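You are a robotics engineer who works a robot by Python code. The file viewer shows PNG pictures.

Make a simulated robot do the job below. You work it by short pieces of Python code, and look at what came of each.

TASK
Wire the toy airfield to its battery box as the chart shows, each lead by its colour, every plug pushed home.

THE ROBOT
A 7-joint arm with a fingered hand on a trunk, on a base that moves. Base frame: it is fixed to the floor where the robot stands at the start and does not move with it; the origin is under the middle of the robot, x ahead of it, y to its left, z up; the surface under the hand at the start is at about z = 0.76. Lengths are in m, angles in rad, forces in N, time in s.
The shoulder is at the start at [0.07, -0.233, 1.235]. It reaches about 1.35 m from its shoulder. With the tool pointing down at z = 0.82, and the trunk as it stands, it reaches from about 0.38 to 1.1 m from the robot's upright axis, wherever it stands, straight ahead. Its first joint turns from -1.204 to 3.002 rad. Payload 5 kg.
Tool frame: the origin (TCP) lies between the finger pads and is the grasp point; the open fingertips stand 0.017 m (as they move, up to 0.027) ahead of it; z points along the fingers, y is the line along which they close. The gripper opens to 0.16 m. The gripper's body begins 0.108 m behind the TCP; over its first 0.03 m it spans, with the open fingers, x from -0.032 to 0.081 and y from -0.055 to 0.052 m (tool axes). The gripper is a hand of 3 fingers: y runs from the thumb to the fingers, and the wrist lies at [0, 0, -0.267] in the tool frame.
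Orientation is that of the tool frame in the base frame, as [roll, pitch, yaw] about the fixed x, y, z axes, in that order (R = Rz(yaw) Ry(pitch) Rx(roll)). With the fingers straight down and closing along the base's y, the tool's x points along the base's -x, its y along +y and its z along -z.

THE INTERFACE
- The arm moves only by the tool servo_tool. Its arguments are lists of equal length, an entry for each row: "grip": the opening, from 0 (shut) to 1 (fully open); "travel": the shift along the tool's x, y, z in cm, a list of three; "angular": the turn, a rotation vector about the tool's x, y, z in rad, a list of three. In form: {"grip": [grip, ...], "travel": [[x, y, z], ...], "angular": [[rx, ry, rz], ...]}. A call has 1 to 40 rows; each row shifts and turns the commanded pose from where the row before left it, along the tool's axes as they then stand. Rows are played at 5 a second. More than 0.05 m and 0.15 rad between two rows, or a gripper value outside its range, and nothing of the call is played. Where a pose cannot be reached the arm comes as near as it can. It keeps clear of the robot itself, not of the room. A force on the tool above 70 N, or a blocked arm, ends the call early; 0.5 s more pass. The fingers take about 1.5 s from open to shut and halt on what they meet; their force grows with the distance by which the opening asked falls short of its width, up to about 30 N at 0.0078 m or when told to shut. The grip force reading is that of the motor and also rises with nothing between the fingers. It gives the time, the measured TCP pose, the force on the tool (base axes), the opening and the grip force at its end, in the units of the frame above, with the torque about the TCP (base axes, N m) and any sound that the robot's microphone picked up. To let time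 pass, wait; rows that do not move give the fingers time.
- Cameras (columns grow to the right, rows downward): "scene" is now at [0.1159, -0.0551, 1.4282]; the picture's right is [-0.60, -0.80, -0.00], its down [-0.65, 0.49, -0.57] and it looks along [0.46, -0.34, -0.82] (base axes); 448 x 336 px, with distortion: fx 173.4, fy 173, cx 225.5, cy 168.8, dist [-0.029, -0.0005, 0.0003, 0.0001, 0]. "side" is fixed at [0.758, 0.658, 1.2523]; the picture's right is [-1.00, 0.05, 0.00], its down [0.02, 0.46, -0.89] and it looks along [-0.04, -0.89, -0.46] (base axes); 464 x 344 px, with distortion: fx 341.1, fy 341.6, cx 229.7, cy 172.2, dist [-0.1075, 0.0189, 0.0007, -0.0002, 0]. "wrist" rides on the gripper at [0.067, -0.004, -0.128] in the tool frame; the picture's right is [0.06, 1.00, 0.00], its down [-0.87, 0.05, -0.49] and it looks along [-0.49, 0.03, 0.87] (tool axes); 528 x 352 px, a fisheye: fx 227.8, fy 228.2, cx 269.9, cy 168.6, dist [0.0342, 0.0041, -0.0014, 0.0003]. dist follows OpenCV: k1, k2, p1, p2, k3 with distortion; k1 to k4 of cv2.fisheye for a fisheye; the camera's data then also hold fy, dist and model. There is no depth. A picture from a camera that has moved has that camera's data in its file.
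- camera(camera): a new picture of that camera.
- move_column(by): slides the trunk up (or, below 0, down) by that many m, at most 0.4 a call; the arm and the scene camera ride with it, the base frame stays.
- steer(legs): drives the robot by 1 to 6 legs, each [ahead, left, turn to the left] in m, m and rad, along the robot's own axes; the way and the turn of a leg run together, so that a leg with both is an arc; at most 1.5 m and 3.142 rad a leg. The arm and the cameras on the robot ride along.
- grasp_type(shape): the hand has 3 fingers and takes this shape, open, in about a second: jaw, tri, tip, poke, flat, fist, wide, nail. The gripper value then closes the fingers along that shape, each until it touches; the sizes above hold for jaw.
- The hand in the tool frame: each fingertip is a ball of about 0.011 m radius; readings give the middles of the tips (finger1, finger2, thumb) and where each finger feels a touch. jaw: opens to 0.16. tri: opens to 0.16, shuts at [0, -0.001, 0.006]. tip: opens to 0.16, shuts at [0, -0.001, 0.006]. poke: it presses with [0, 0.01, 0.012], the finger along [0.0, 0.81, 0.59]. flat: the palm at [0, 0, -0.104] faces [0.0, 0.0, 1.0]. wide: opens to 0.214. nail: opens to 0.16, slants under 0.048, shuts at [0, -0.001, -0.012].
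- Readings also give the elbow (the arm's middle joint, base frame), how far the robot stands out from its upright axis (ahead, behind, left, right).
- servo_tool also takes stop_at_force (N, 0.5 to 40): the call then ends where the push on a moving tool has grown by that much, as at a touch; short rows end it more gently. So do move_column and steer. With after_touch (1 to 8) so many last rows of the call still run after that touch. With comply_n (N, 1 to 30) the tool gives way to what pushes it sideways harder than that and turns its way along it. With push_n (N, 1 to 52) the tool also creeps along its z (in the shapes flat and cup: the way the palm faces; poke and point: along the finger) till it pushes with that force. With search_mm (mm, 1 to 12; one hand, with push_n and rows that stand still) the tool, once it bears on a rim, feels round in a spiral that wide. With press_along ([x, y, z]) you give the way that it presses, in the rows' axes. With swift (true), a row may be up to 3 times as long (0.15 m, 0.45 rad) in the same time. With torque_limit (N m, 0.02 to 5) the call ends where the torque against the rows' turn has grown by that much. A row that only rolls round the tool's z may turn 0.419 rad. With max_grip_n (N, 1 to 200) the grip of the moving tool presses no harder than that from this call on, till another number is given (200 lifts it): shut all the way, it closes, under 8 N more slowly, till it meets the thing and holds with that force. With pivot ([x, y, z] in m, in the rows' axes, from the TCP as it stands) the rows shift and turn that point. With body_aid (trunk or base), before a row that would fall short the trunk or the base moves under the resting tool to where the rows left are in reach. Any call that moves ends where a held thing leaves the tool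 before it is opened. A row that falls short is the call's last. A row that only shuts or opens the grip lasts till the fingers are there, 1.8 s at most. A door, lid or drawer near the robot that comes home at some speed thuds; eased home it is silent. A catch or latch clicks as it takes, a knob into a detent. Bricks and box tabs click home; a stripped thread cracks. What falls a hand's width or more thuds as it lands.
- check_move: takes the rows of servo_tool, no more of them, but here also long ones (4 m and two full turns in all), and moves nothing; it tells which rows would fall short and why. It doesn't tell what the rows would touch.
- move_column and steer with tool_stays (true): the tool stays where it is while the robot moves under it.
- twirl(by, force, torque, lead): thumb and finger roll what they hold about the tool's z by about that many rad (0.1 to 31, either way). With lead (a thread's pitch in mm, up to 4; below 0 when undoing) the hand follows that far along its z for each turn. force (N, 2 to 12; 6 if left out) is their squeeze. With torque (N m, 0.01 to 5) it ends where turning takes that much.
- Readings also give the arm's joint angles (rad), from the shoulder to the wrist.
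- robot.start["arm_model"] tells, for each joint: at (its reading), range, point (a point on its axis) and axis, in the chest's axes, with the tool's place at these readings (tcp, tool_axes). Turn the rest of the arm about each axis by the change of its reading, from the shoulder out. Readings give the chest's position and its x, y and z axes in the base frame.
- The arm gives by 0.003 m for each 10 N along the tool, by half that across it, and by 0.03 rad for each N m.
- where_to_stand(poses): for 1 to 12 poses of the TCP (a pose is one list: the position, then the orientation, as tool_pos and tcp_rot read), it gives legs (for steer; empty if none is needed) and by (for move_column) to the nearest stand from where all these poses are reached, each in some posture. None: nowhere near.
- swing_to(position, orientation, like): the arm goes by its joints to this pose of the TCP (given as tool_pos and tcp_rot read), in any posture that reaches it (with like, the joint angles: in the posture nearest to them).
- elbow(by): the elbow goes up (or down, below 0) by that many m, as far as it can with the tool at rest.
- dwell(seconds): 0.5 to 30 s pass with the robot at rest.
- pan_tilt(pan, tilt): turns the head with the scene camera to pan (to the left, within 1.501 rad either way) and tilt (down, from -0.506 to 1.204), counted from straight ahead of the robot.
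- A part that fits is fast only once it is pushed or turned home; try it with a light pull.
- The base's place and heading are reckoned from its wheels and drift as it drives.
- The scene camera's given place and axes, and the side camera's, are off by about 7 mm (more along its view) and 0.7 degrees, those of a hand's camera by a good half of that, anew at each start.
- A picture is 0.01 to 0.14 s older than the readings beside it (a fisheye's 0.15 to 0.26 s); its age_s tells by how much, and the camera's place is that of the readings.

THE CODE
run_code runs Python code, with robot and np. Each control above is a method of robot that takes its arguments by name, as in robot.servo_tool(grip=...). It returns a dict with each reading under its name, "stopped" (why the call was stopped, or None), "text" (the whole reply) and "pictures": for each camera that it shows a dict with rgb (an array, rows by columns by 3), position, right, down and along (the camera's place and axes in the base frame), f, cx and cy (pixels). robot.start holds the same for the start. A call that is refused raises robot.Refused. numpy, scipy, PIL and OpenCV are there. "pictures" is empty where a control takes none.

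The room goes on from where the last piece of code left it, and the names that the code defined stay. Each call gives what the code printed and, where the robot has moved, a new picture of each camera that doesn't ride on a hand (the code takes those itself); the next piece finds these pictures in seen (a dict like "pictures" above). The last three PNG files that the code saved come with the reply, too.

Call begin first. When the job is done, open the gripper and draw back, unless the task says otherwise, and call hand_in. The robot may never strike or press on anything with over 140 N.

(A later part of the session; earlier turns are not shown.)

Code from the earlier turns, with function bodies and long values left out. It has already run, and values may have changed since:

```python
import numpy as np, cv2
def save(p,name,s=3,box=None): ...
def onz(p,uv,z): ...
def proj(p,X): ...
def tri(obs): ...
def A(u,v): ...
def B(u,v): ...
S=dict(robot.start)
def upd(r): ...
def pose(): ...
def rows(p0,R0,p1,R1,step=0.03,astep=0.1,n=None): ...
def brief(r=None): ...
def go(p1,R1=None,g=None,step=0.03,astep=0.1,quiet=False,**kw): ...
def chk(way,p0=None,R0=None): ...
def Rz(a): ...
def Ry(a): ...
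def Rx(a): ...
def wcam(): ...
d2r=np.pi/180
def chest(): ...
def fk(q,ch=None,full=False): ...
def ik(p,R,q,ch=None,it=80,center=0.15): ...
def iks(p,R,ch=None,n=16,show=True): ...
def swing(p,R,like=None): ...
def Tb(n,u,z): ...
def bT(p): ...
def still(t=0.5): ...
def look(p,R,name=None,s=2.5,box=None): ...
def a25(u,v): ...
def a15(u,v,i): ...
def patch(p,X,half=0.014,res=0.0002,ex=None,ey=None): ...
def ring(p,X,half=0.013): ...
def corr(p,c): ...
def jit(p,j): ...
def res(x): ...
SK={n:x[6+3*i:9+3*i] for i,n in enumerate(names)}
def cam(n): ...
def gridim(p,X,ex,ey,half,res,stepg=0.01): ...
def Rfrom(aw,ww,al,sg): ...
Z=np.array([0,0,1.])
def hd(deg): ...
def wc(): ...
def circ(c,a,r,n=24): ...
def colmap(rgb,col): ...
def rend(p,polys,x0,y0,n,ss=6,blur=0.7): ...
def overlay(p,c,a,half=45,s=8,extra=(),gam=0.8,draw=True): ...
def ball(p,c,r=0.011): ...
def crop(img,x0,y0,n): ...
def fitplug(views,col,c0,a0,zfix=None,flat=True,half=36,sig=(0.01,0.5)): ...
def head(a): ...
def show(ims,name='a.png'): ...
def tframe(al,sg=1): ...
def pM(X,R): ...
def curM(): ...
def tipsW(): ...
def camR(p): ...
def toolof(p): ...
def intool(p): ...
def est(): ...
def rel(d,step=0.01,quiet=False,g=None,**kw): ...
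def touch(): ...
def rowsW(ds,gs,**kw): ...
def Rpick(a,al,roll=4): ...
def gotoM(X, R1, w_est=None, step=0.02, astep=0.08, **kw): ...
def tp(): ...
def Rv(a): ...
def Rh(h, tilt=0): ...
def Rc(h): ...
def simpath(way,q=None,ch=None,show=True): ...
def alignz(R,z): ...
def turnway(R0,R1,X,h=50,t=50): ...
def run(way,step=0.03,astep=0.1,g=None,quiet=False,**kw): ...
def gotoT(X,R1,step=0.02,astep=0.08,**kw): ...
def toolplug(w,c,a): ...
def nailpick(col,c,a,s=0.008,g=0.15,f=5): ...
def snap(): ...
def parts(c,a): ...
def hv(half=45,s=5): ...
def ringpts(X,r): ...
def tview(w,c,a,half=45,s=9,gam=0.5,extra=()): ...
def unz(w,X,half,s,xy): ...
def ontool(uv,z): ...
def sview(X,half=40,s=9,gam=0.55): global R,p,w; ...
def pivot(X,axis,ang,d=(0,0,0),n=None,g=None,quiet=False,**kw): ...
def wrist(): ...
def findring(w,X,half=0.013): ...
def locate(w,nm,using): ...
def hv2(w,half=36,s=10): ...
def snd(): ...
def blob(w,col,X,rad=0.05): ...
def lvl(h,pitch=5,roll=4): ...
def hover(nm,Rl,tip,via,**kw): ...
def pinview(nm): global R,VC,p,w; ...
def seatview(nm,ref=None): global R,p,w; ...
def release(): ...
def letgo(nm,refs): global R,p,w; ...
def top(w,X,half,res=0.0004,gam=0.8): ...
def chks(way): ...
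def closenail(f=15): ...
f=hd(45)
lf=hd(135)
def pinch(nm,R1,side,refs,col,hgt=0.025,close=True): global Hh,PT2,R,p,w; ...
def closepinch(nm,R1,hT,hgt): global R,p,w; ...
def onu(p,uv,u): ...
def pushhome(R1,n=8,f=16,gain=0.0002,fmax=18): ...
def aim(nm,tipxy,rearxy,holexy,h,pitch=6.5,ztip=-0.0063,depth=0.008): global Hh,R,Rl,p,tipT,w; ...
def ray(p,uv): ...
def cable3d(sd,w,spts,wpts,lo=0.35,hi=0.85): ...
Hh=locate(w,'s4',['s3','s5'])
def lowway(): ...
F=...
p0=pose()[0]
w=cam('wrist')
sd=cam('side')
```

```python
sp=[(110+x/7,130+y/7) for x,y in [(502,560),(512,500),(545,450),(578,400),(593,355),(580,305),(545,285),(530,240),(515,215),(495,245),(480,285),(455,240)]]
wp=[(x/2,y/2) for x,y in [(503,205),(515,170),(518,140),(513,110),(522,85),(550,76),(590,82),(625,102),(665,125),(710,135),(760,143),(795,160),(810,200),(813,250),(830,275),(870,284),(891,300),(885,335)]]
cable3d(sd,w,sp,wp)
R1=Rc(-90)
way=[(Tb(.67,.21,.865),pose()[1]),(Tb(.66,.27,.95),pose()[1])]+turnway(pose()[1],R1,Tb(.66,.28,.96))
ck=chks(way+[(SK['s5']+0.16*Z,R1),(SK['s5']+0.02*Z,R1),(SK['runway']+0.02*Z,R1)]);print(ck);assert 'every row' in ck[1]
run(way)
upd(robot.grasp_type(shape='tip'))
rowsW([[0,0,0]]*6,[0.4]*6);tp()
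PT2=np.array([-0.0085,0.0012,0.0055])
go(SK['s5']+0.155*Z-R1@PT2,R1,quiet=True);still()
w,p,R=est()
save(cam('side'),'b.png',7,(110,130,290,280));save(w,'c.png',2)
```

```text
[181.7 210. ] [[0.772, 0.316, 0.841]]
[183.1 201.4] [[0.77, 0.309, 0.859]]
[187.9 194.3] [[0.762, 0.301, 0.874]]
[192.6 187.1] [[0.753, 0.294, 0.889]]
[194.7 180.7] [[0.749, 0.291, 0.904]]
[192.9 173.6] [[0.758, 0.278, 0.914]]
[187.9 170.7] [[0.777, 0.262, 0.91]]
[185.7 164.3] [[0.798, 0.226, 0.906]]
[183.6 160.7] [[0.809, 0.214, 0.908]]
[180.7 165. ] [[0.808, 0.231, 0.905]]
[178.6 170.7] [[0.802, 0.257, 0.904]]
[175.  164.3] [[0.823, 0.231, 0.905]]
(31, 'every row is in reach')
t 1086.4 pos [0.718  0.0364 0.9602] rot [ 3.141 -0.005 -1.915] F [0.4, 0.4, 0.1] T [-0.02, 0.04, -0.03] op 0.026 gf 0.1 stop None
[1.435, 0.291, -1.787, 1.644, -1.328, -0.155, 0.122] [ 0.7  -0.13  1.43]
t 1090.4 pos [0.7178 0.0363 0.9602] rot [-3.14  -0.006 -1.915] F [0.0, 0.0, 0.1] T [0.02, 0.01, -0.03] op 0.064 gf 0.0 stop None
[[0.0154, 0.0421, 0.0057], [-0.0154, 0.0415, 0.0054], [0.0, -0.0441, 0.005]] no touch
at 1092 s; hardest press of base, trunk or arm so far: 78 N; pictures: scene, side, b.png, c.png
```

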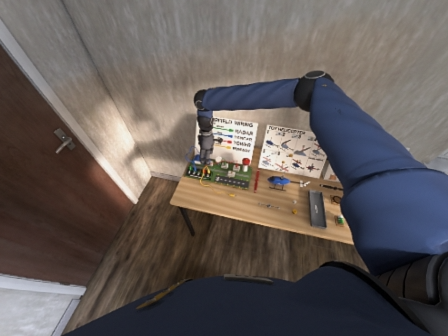

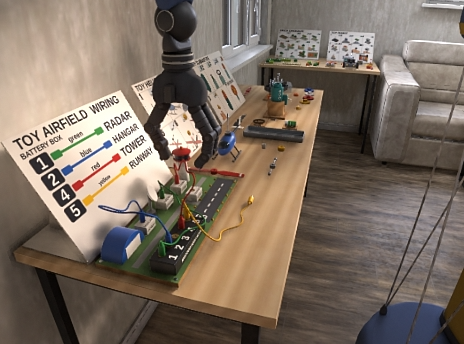

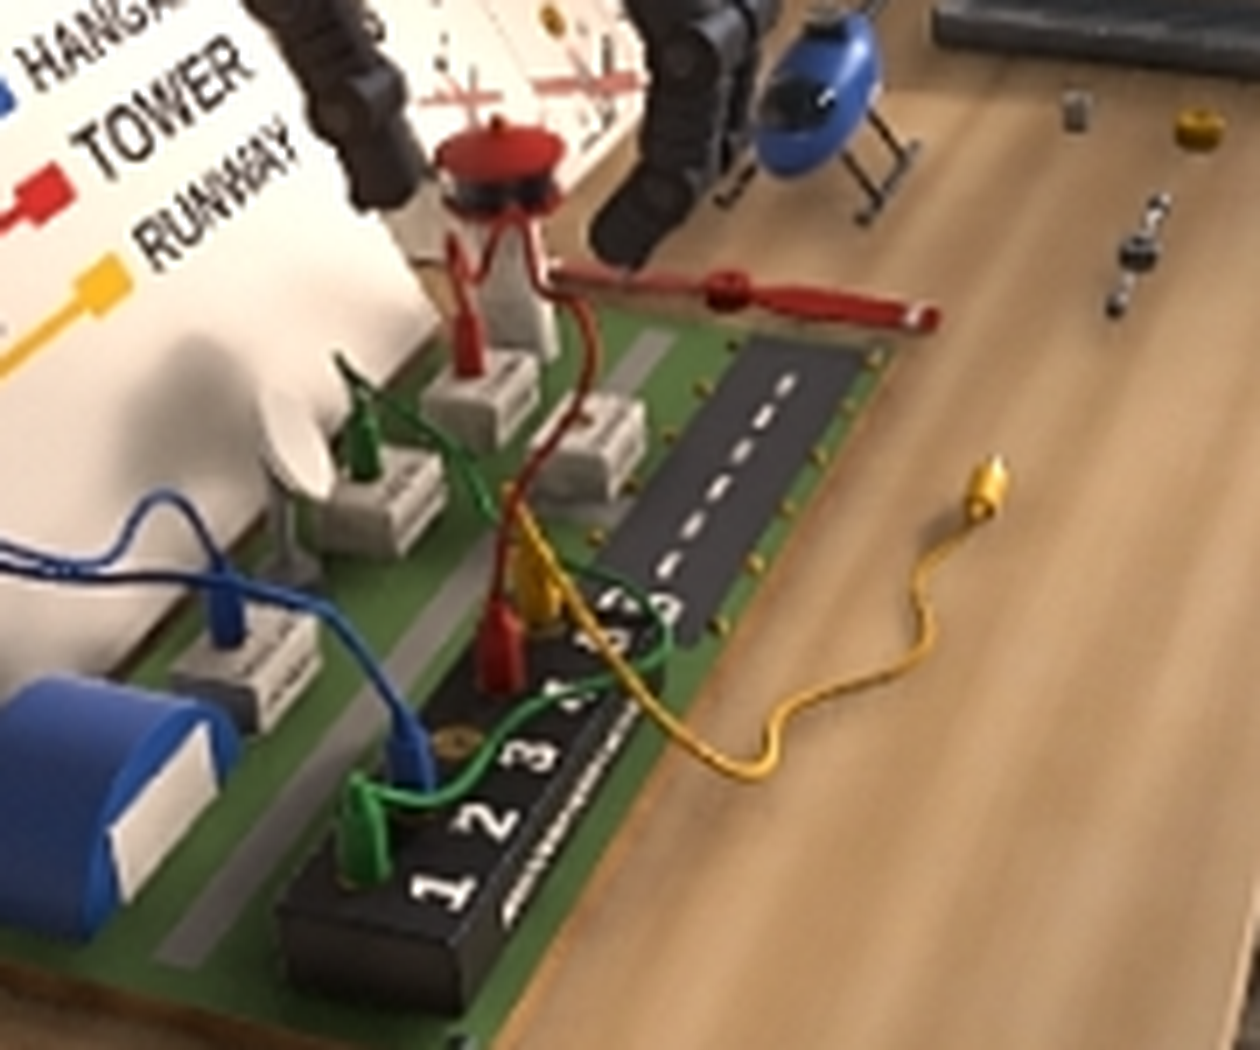

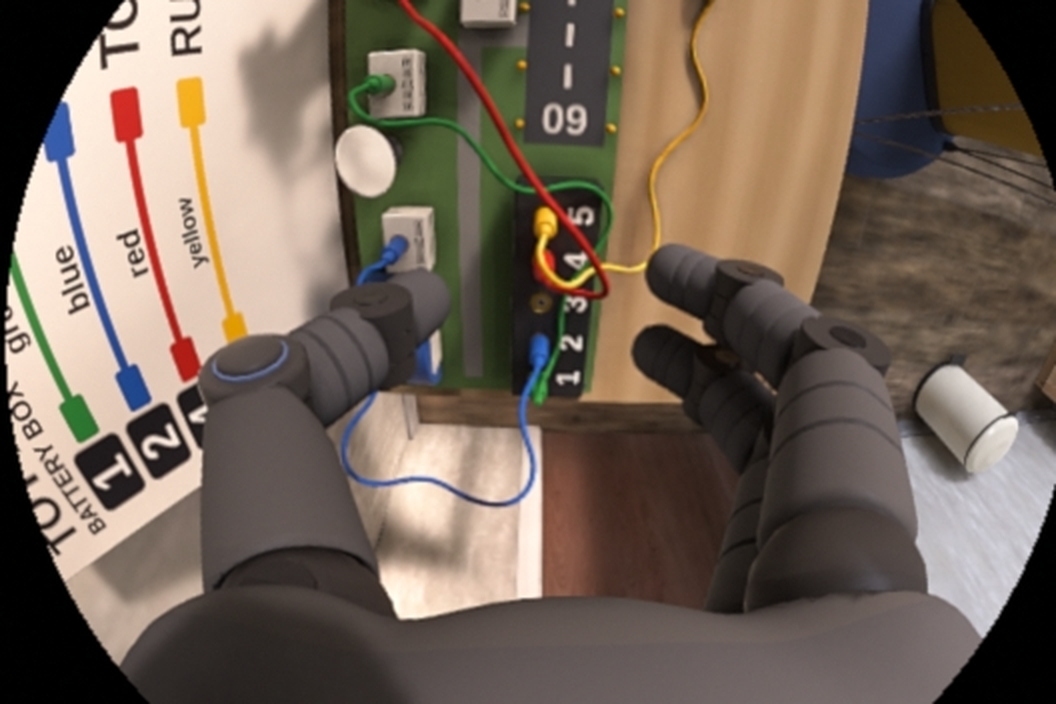

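```python
def pinchw(nm,R1,side,refs,hgt,gw=0.5):
    global w,p,R,Hh,PT2
    PT2=np.array([-0.0085,0.0012,0.0055]) if side<0 else np.array([0.0082,0.002,0.0055])
    rowsW([[0,0,0]]*3,[gw]*3)
    go(SK[nm]+0.05*Z-R1@PT2,R1,step=0.012,stop_at_force=4,quiet=True);still()
    w,p,R=est()
    for n_ in SK:
        try:
            X,s=findring(w,SK[n_])
            if s>0.6: print(n_,np.round(bT(X-SK[n_])*1000,1),round(float(s),2))
        except Exception: pass
pinchw('s5',R1,-1,[],0.026)
save(cam('side'),'b.png',7,(110,130,290,280));save(w,'c.png',2)
show([overlay(w,SK['s5']+0.019*Z,-Z,half=40,s=9,gam=0.55,draw=d_) for d_ in (0,1)])
```

```text
t 1093.3 pos [ 0.8297 -0.0006  0.9619] rot [-3.141  0.004 -1.924] F [0.1, 0.6, 0.8] T [-0.01, 0.02, -0.02] op 0.0791 gf 0.2 stop None
at 1098 s; hardest press of base, trunk or arm so far: 78 N; pictures: scene, side, b.png, c.png, a.png
```

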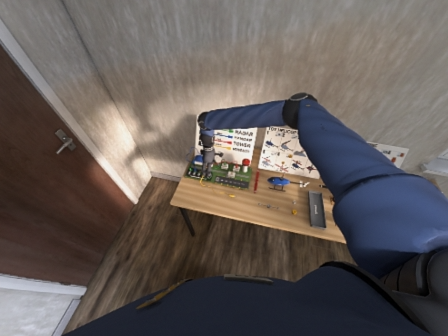

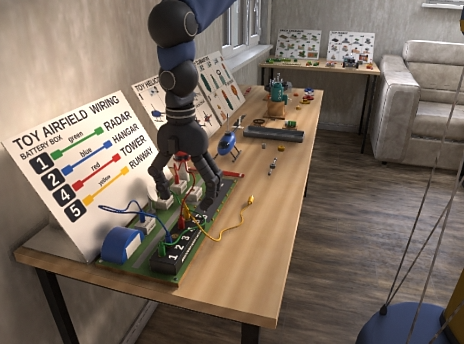

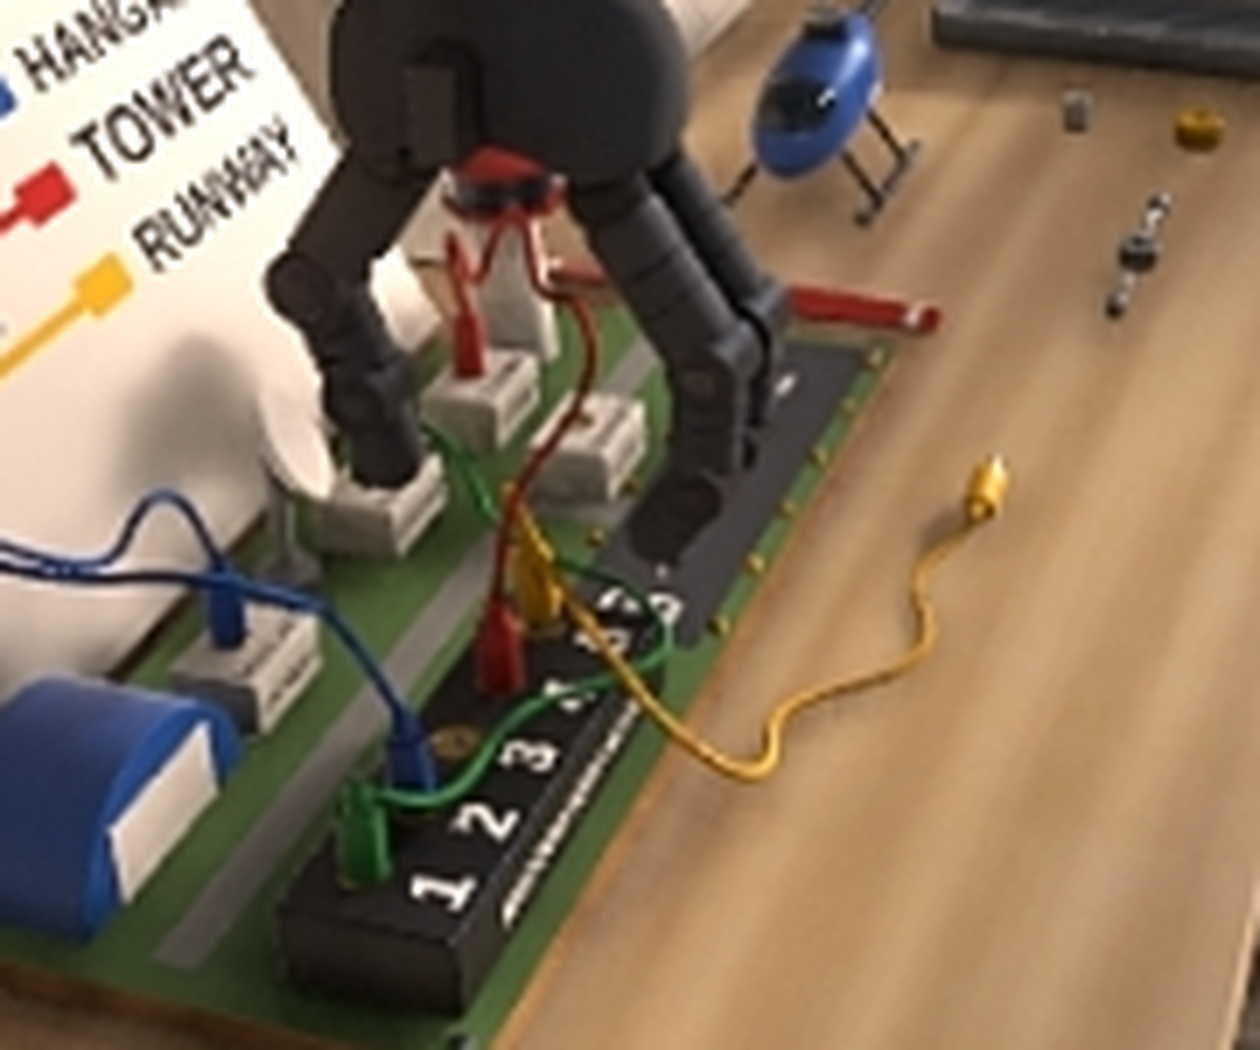

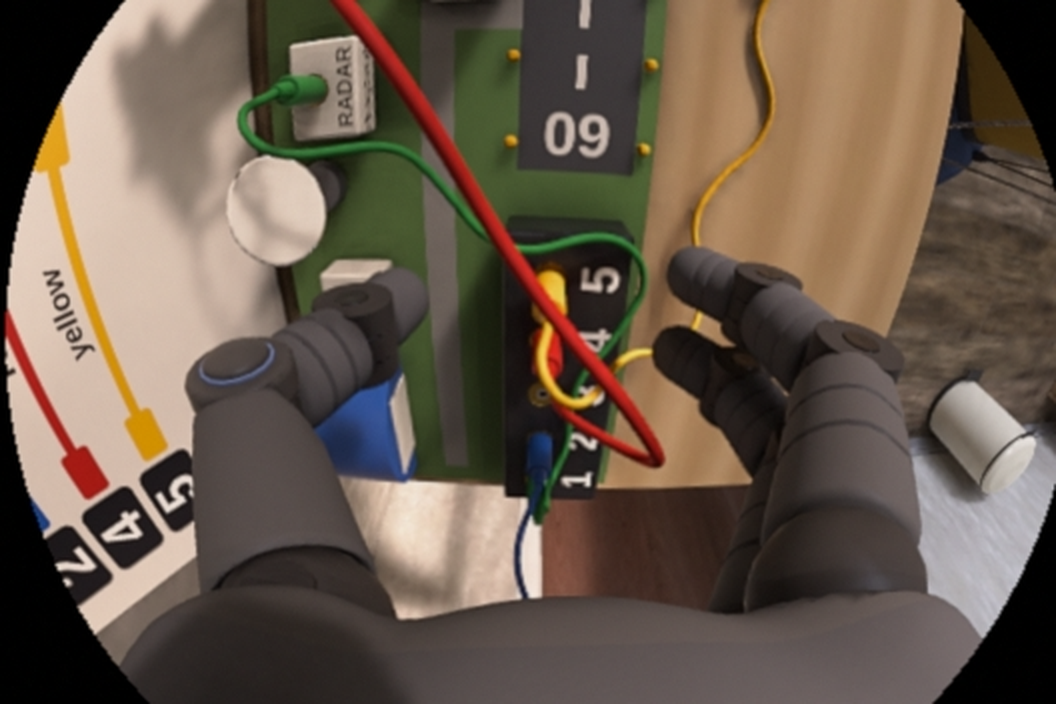

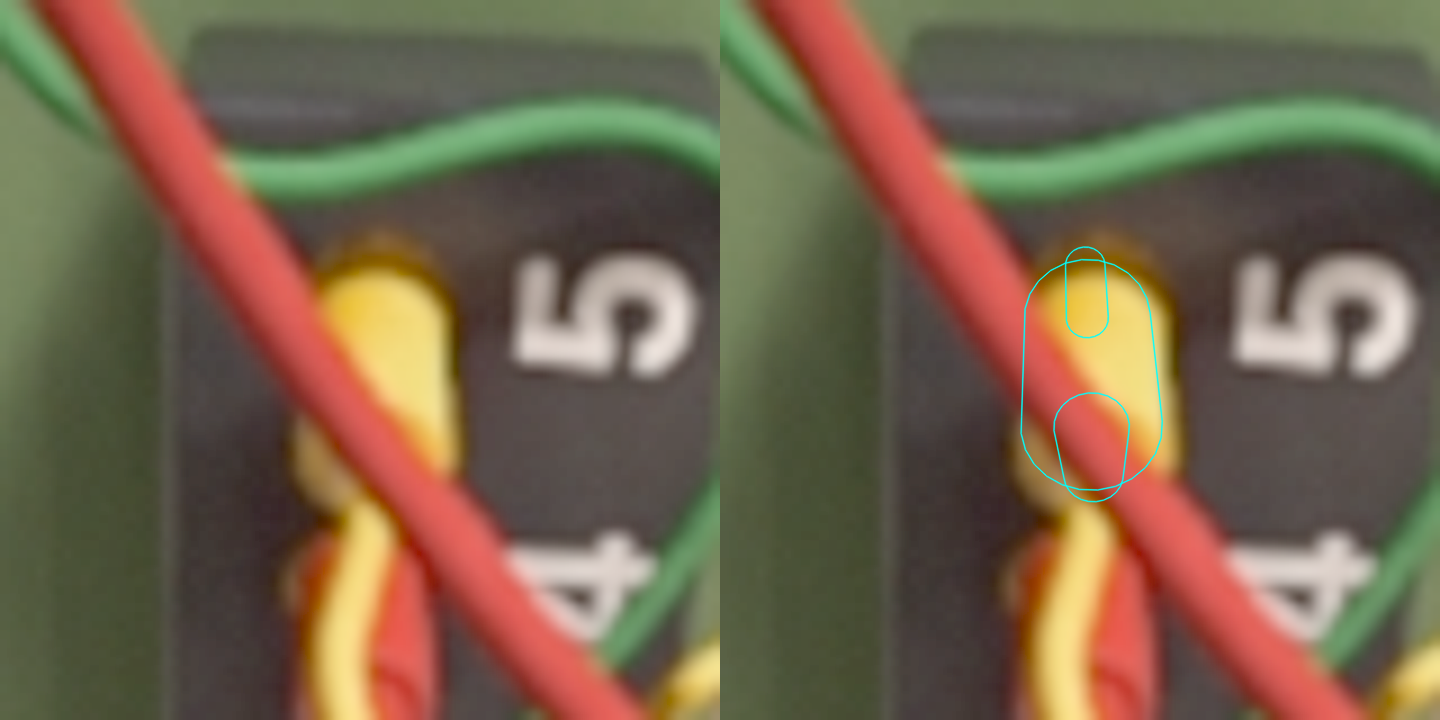

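```python
Hh=SK['s5']+R1@np.array([-0.0007,0.0011,0]);hgt=0.026
gotoT(Hh+0.036*Z-R1@PT2,R1,step=0.006,stop_at_force=3,g=0.3,quiet=True)
rowsW([[0,0,0]]*3,[0.18]*3);
gotoT(Hh+hgt*Z-R1@PT2,R1,step=0.004,stop_at_force=3,quiet=True);still();tp()
w,p,R=est();hT=toolplug(w,Hh+hgt*Z,-Z)[0];print(hT)
save(cam('side'),'b.png',7,(110,130,290,280));save(w,'c.png',2)
show([overlay(w,Hh+0.019*Z,-Z,half=40,s=9,gam=0.55,draw=d_) for d_ in (0,1)])
```

```text
t 1100.8 pos [ 0.8282 -0.0015  0.8432] rot [ 3.141 -0.005 -1.915] F [-0.3, 0.7, -0.7] T [0.0, 0.0, 0.0] op 0.0292 gf 0.0 stop None
[[0.0152, 0.0246, 0.0053], [-0.0149, 0.0252, 0.0062], [0.0001, -0.0262, 0.0046]] no touch
[-0.0069  0.0009  0.0058]
at 1102 s; hardest press of base, trunk or arm so far: 78 N; pictures: scene, side, b.png, c.png, a.png
```

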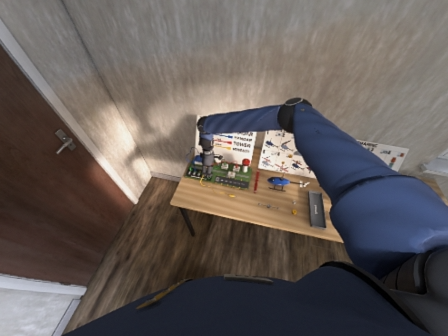

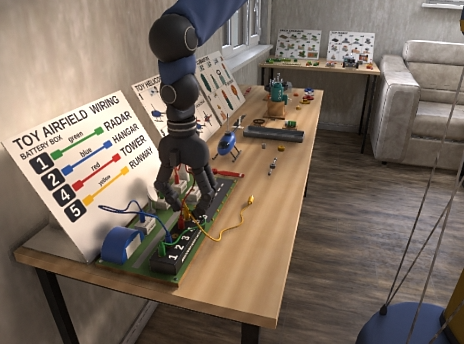

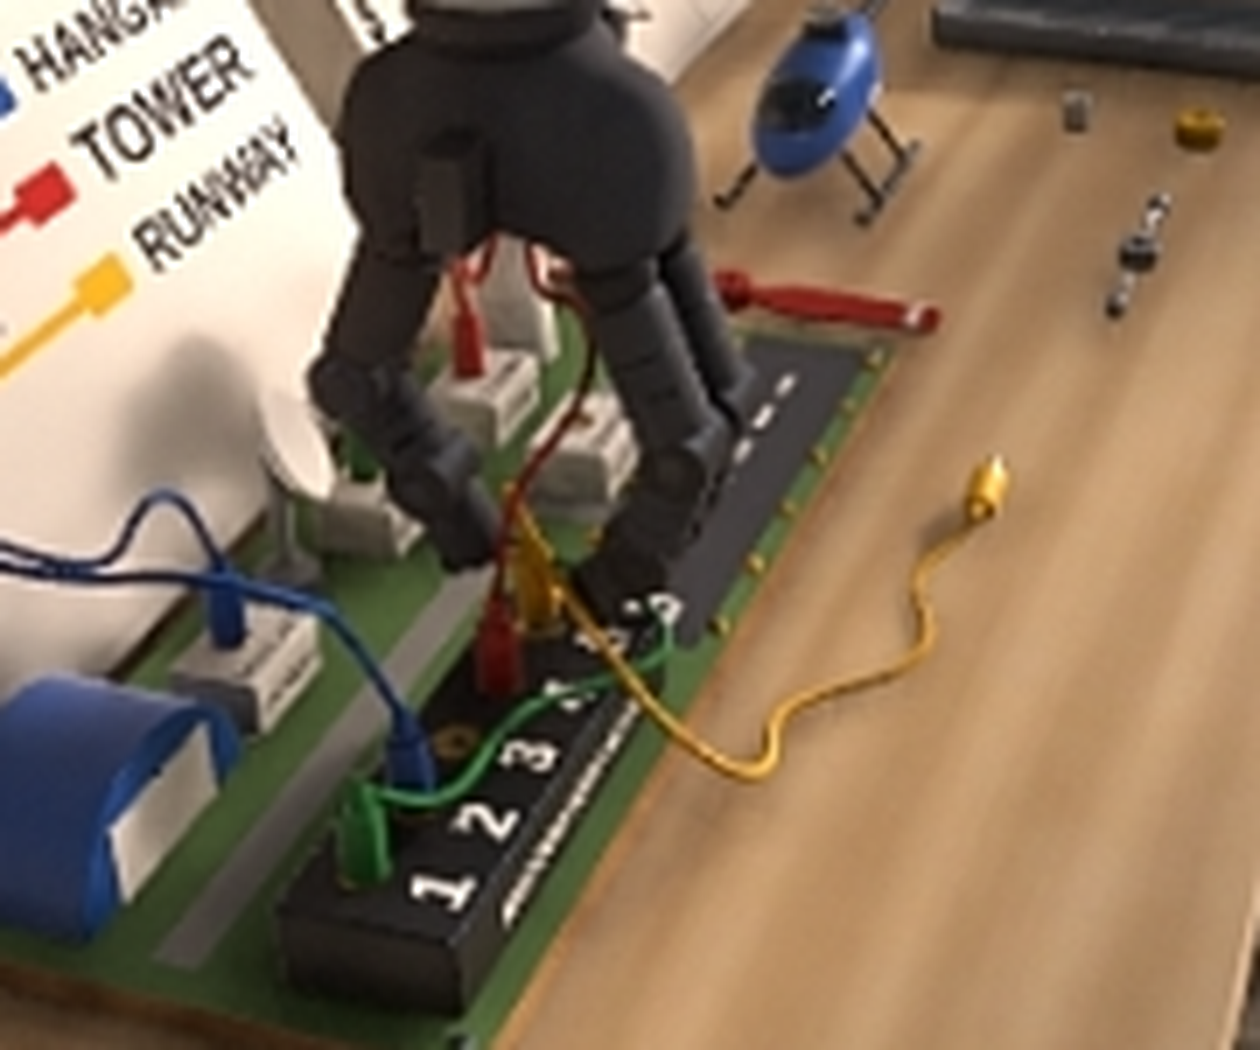

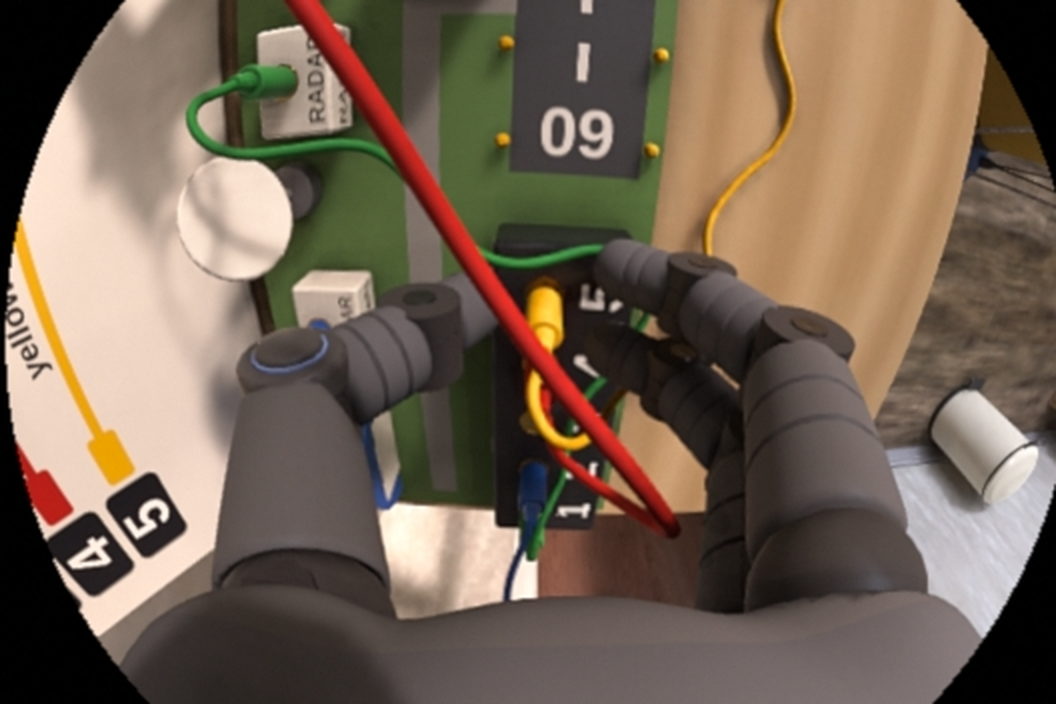

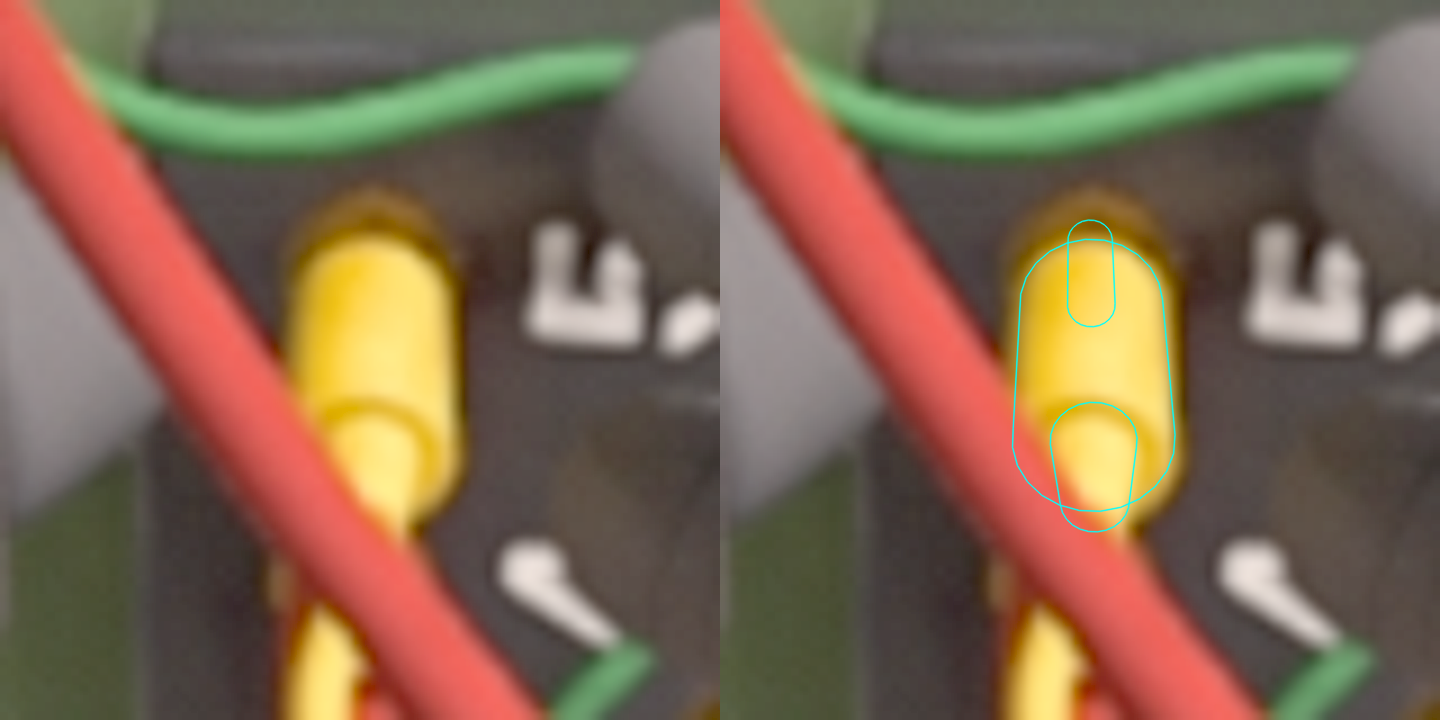

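```python
hT[0]-=0.0006
i1=closepinch('s5',R1,hT,0.026)
rowsW([R1@np.array([0,-0.0004,0])]*3+[[0,0,0]]*3,[0]*6,max_grip_n=12);tp();print(R1.T@np.array(S['mean force']))
w,p,R=est();tipT=toolplug(w,Hh-0.007*Z,-Z)[0];print('tip in tool',tipT)
i1=hv2(w)
rel(0.013*Z,step=0.002,stop_at_force=5);tp();still()
w,p,R=est();i2=hv2(w)
show([i1,i2]);save(cam('side'),'b.png',7,(110,130,290,280))
```

```text
t 1105.7 pos [ 0.8287 -0.0009  0.8348] rot [ 3.141 -0.005 -1.915] F [-0.4, -0.6, 0.3] T [0.03, -0.04, 0.01] op 0.0078 gf 1.8 stop None
[[0.0148, 0.0129, 0.0062], [-0.0147, 0.0137, 0.006], [0.0004, -0.0155, 0.0039]] [None, [-0.0118, 0.0053, 0.0056], [-0.0066, -0.006, 0.004]]
[-0.111   0.1043 -0.21  ]
axis in tool [-0.0086  0.0023  0.0051]
t 1107.6 pos [ 0.8302 -0.0011  0.8334] rot [ 3.139 -0.005 -1.915] F [-0.4, 0.3, 0.4] T [-0.01, 0.01, -0.02] op 0.0047 gf 9.7 stop None
[[0.0144, 0.0072, 0.0037], [-0.0147, 0.0137, 0.006], [-0.0002, -0.0125, 0.0045]] [None, [-0.012, 0.0071, 0.0056], [-0.0061, -0.0048, 0.0037]]
[-0.3637  0.9305  0.24  ]
tip in tool [-0.0087  0.0039  0.0376]
t 1109.4 pos [ 0.8289 -0.0024  0.8466] rot [ 3.141 -0.005 -1.915] F [-0.5, -0.9, -0.7] T [-0.01, 0.03, 0.01] op 0.0036 gf 5.4 stop None
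[[0.0151, 0.0079, 0.0051], [-0.016, 0.0151, 0.0069], [0.0, -0.0117, 0.0045]] [None, [-0.012, 0.0063, 0.0074], [-0.0063, -0.0037, 0.0047]]
at 1110 s; hardest press of base, trunk or arm so far: 78 N; pictures: scene, side, a.png, b.png
```

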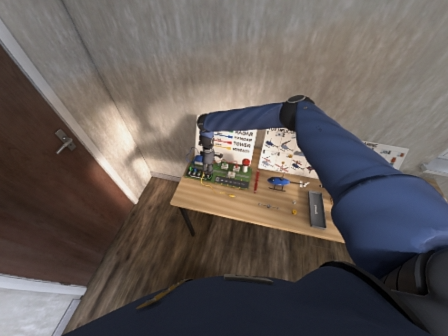

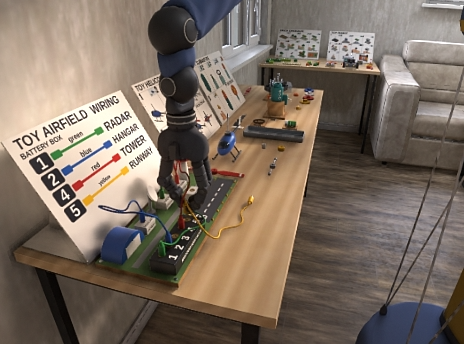

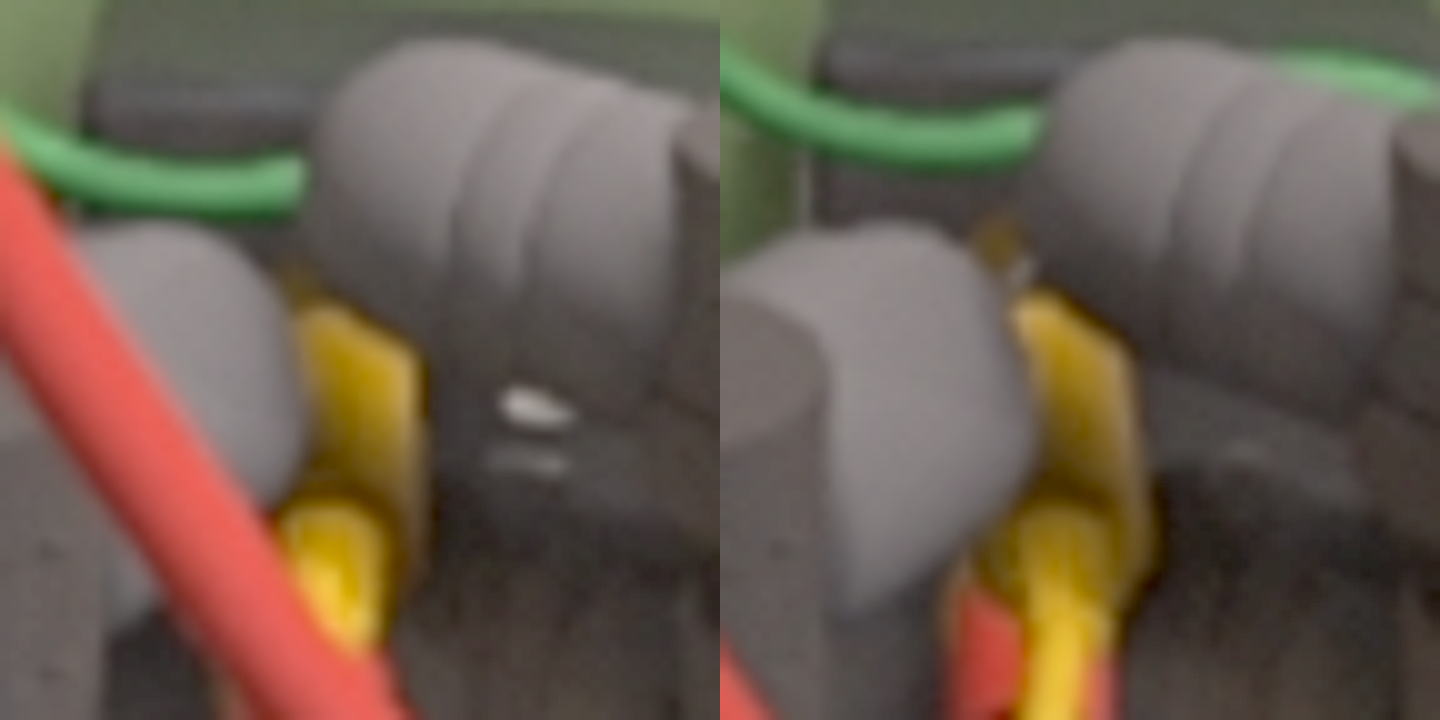

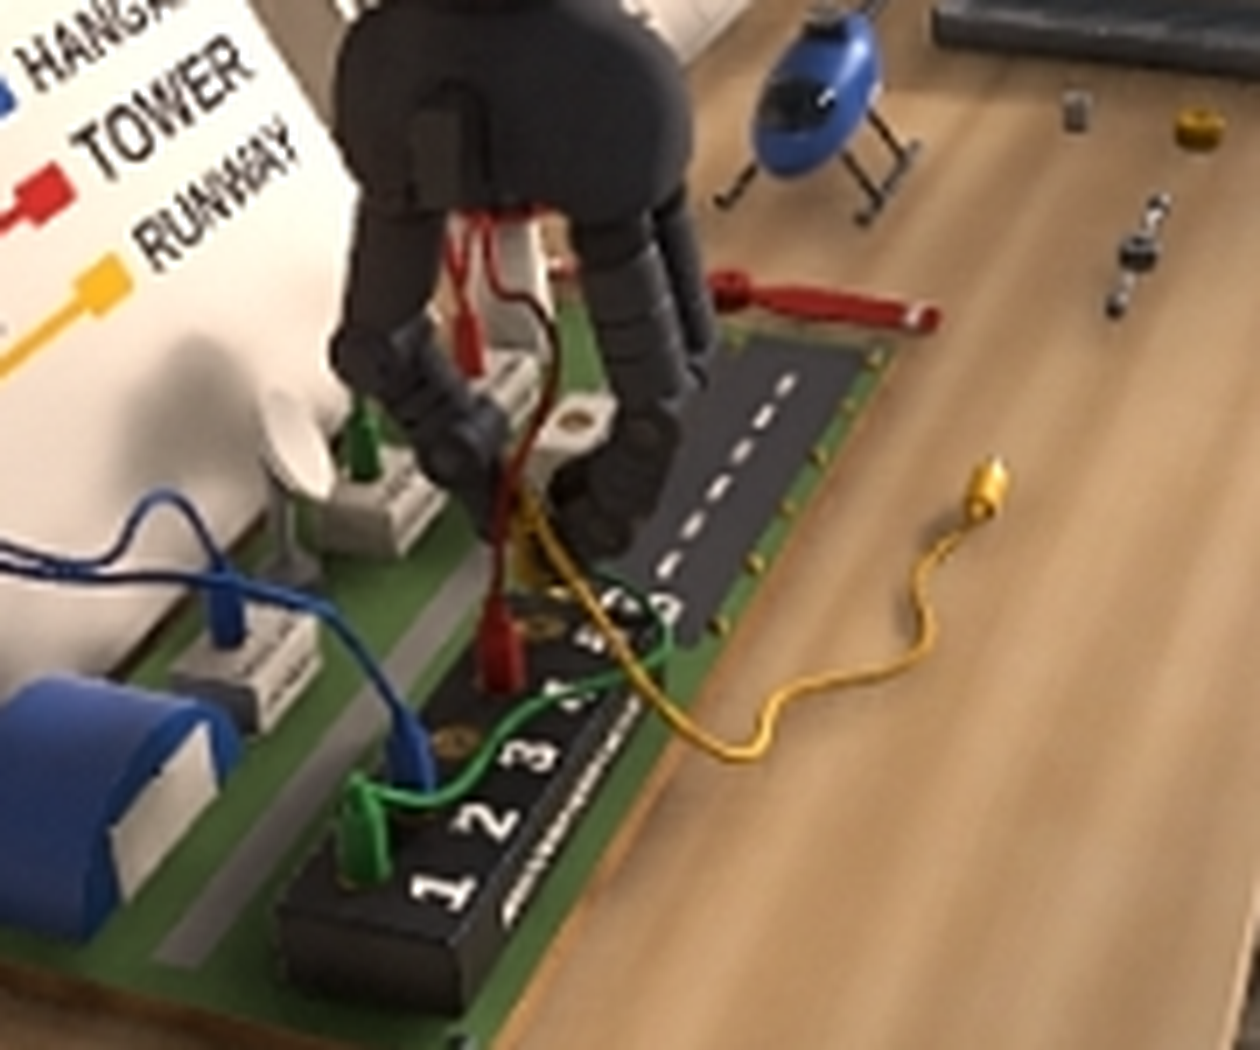

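```python
rowsW([[0,0,0]]*3,[0]*3,max_grip_n=14);tp()
tipT=np.array([-0.0087,0.002,0.038])
Ra=Rc(-72);R1=Rc(-55)
off=R1@np.array([-0.012,0.012,0])
way=[(Tb(.779,.289,.822)-Rc(-90)@tipT,Rc(-90)),(Tb(.785,.255,.823)-Ra@tipT,Ra),(Tb(.803,.20,.818)-R1@tipT,R1),(SK['runway']+off+0.015*Z-R1@tipT,R1)]
print(chks(way))
run(way,step=0.012,astep=0.08);still();tp()
w,p,R=est();save(w,'b.png',2)
X,s=findring(w,SK['runway']);print(bT(X-SK['runway'])*1000,s)
show([hv2(w)]);save(cam('side'),'c.png',8,(130,135,290,260))
```

```text
t 1110.6 pos [ 0.8287 -0.0023  0.8465] rot [ 3.141 -0.005 -1.915] F [-0.2, 0.7, -0.8] T [0.02, -0.01, 0.02] op 0.0024 gf 5.7 stop None
[[0.0145, 0.0079, 0.005], [-0.016, 0.0151, 0.0069], [0.0, -0.0117, 0.0045]] [None, [-0.0116, 0.0063, 0.0071], [-0.0065, -0.0043, 0.0051]]
(5, 'every row is in reach')
t 1114.3 pos [ 0.8179 -0.1428  0.8469] rot [-3.14   0.005 -1.315] F [0.2, -1.0, 0.6] T [0.04, -0.01, -0.02] op 0.0024 gf 6.4 stop None
[1.429, 0.417, -2.04, 1.386, -1.025, -0.04, -0.836] [ 0.7  -0.2   1.43]
[[0.0145, 0.0079, 0.005], [-0.016, 0.0151, 0.0069], [0.0, -0.0117, 0.0045]] [None, [-0.0122, 0.0069, 0.007], [-0.0059, -0.0043, 0.0047]]
[-0.4 -0.8  0. ] 0.93375754
at 1116 s; hardest press of base, trunk or arm so far: 78 N; pictures: scene, side, b.png, a.png, c.png
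```

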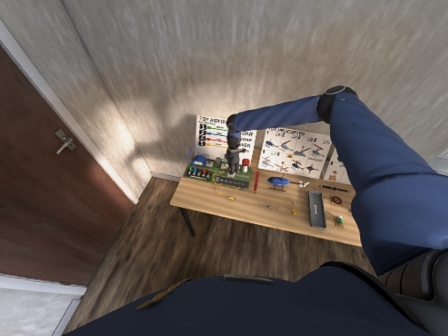

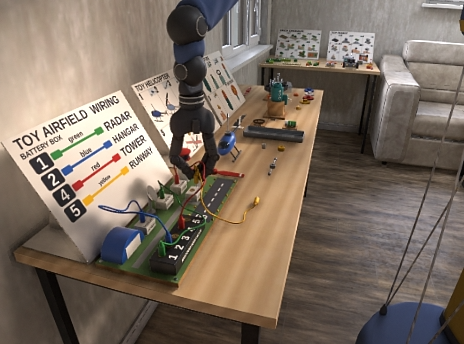

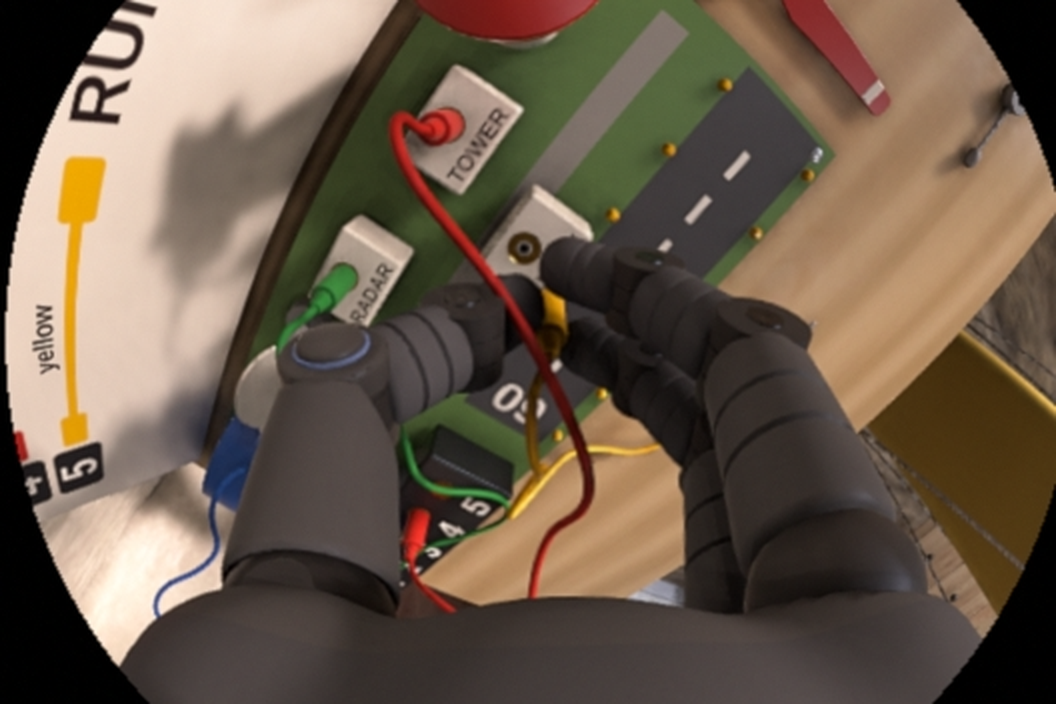

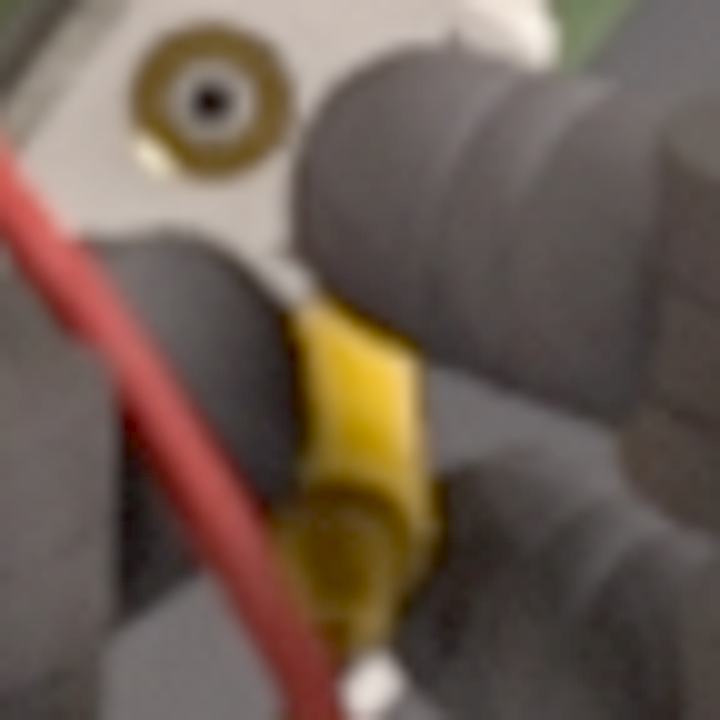

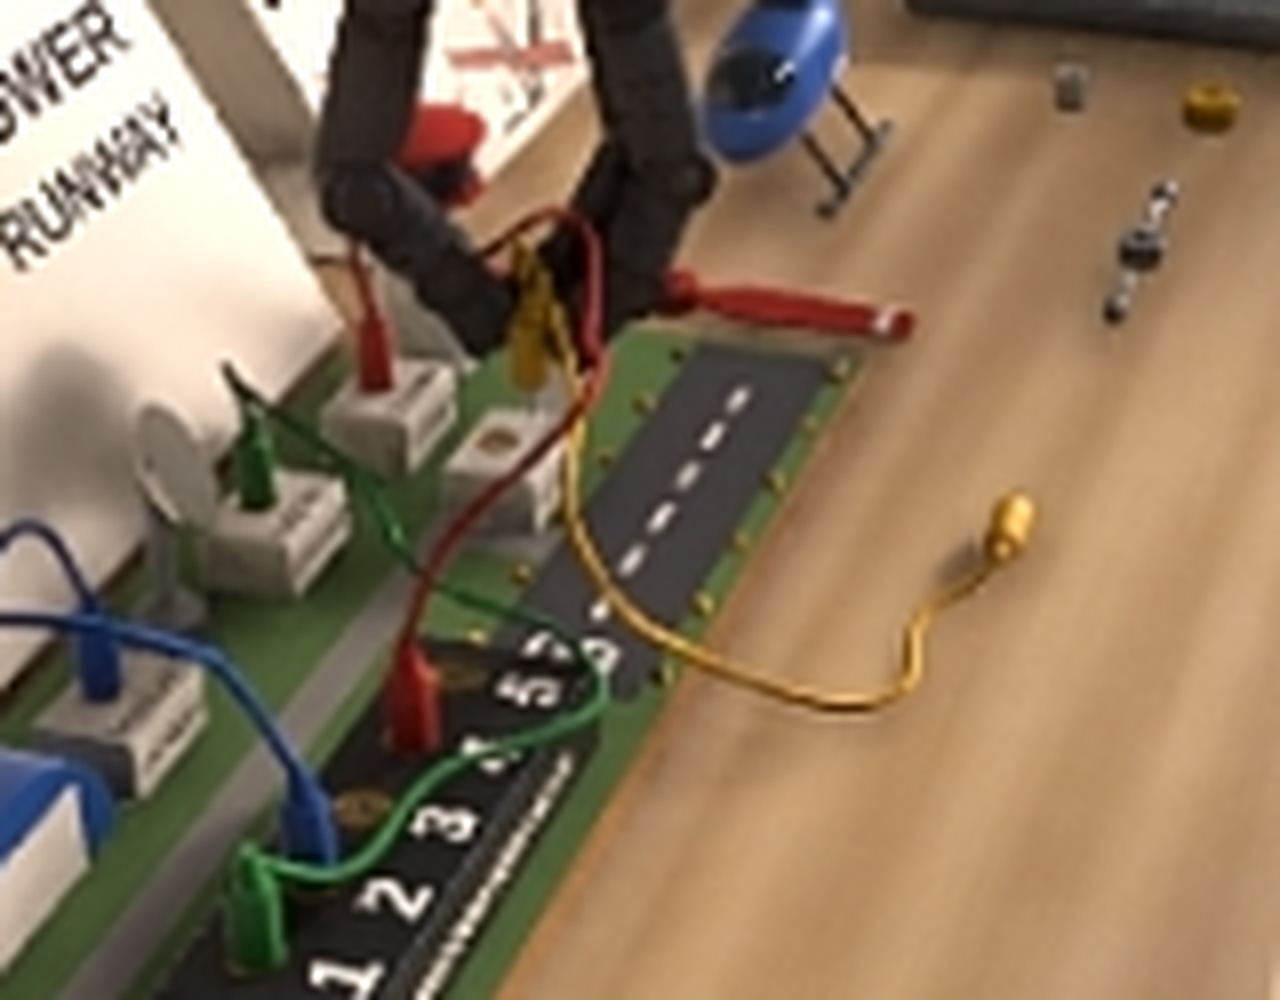

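```python
pw,Rw=toolof(w);Hh=X;print('tip-hole',bT(pw+Rw@tipT-Hh)*1000)
i0=overlay(w,pw+Rw@(tipT-np.array([0,0,0.026])),Rw[:,2],half=36,s=10,gam=0.6)
d=Hh+0.004*Z-(pw+Rw@tipT)
rel(d,step=0.006,quiet=True);still()
w,p,R=est();i1=hv2(w);sd0=cam('side');z0=pose()[0][2]
rel(-0.011*Z,step=0.0012,stop_at_force=3.5);tp();print('down',(z0-pose()[0][2])*1000)
still();print(R1.T@np.array(S['mean force']))
w,p,R=est();show([i0,hv2(w)]);save(sd0,'b.png',14,(165,160,225,210));save(cam('side'),'c.png',14,(165,160,225,210))
```

```text
tip-hole [-15.6731   4.4989  15.7388]
t 1122.9 pos [ 0.8313 -0.1528  0.8322] rot [-3.14   0.004 -1.315] F [1.4, -0.4, -0.9] T [0.02, -0.01, 0.01] op 0.0023 gf 10.3 stop stopped in row 6: the force on the tool changed by as much as was asked; the commanded pose now lies on the row's line, as far along as the tool got
[[0.0153, 0.0049, 0.0042], [-0.016, 0.0151, 0.0069], [-0.0002, -0.0113, 0.0041]] [None, [-0.0123, 0.0069, 0.0052], [-0.0055, -0.0039, 0.0059]]
down 3.3999999999999586
[-0.359   0.1419 -0.63  ]
at 1125 s; hardest press of base, trunk or arm so far: 78 N; pictures: scene, side, a.png, b.png, c.png
```

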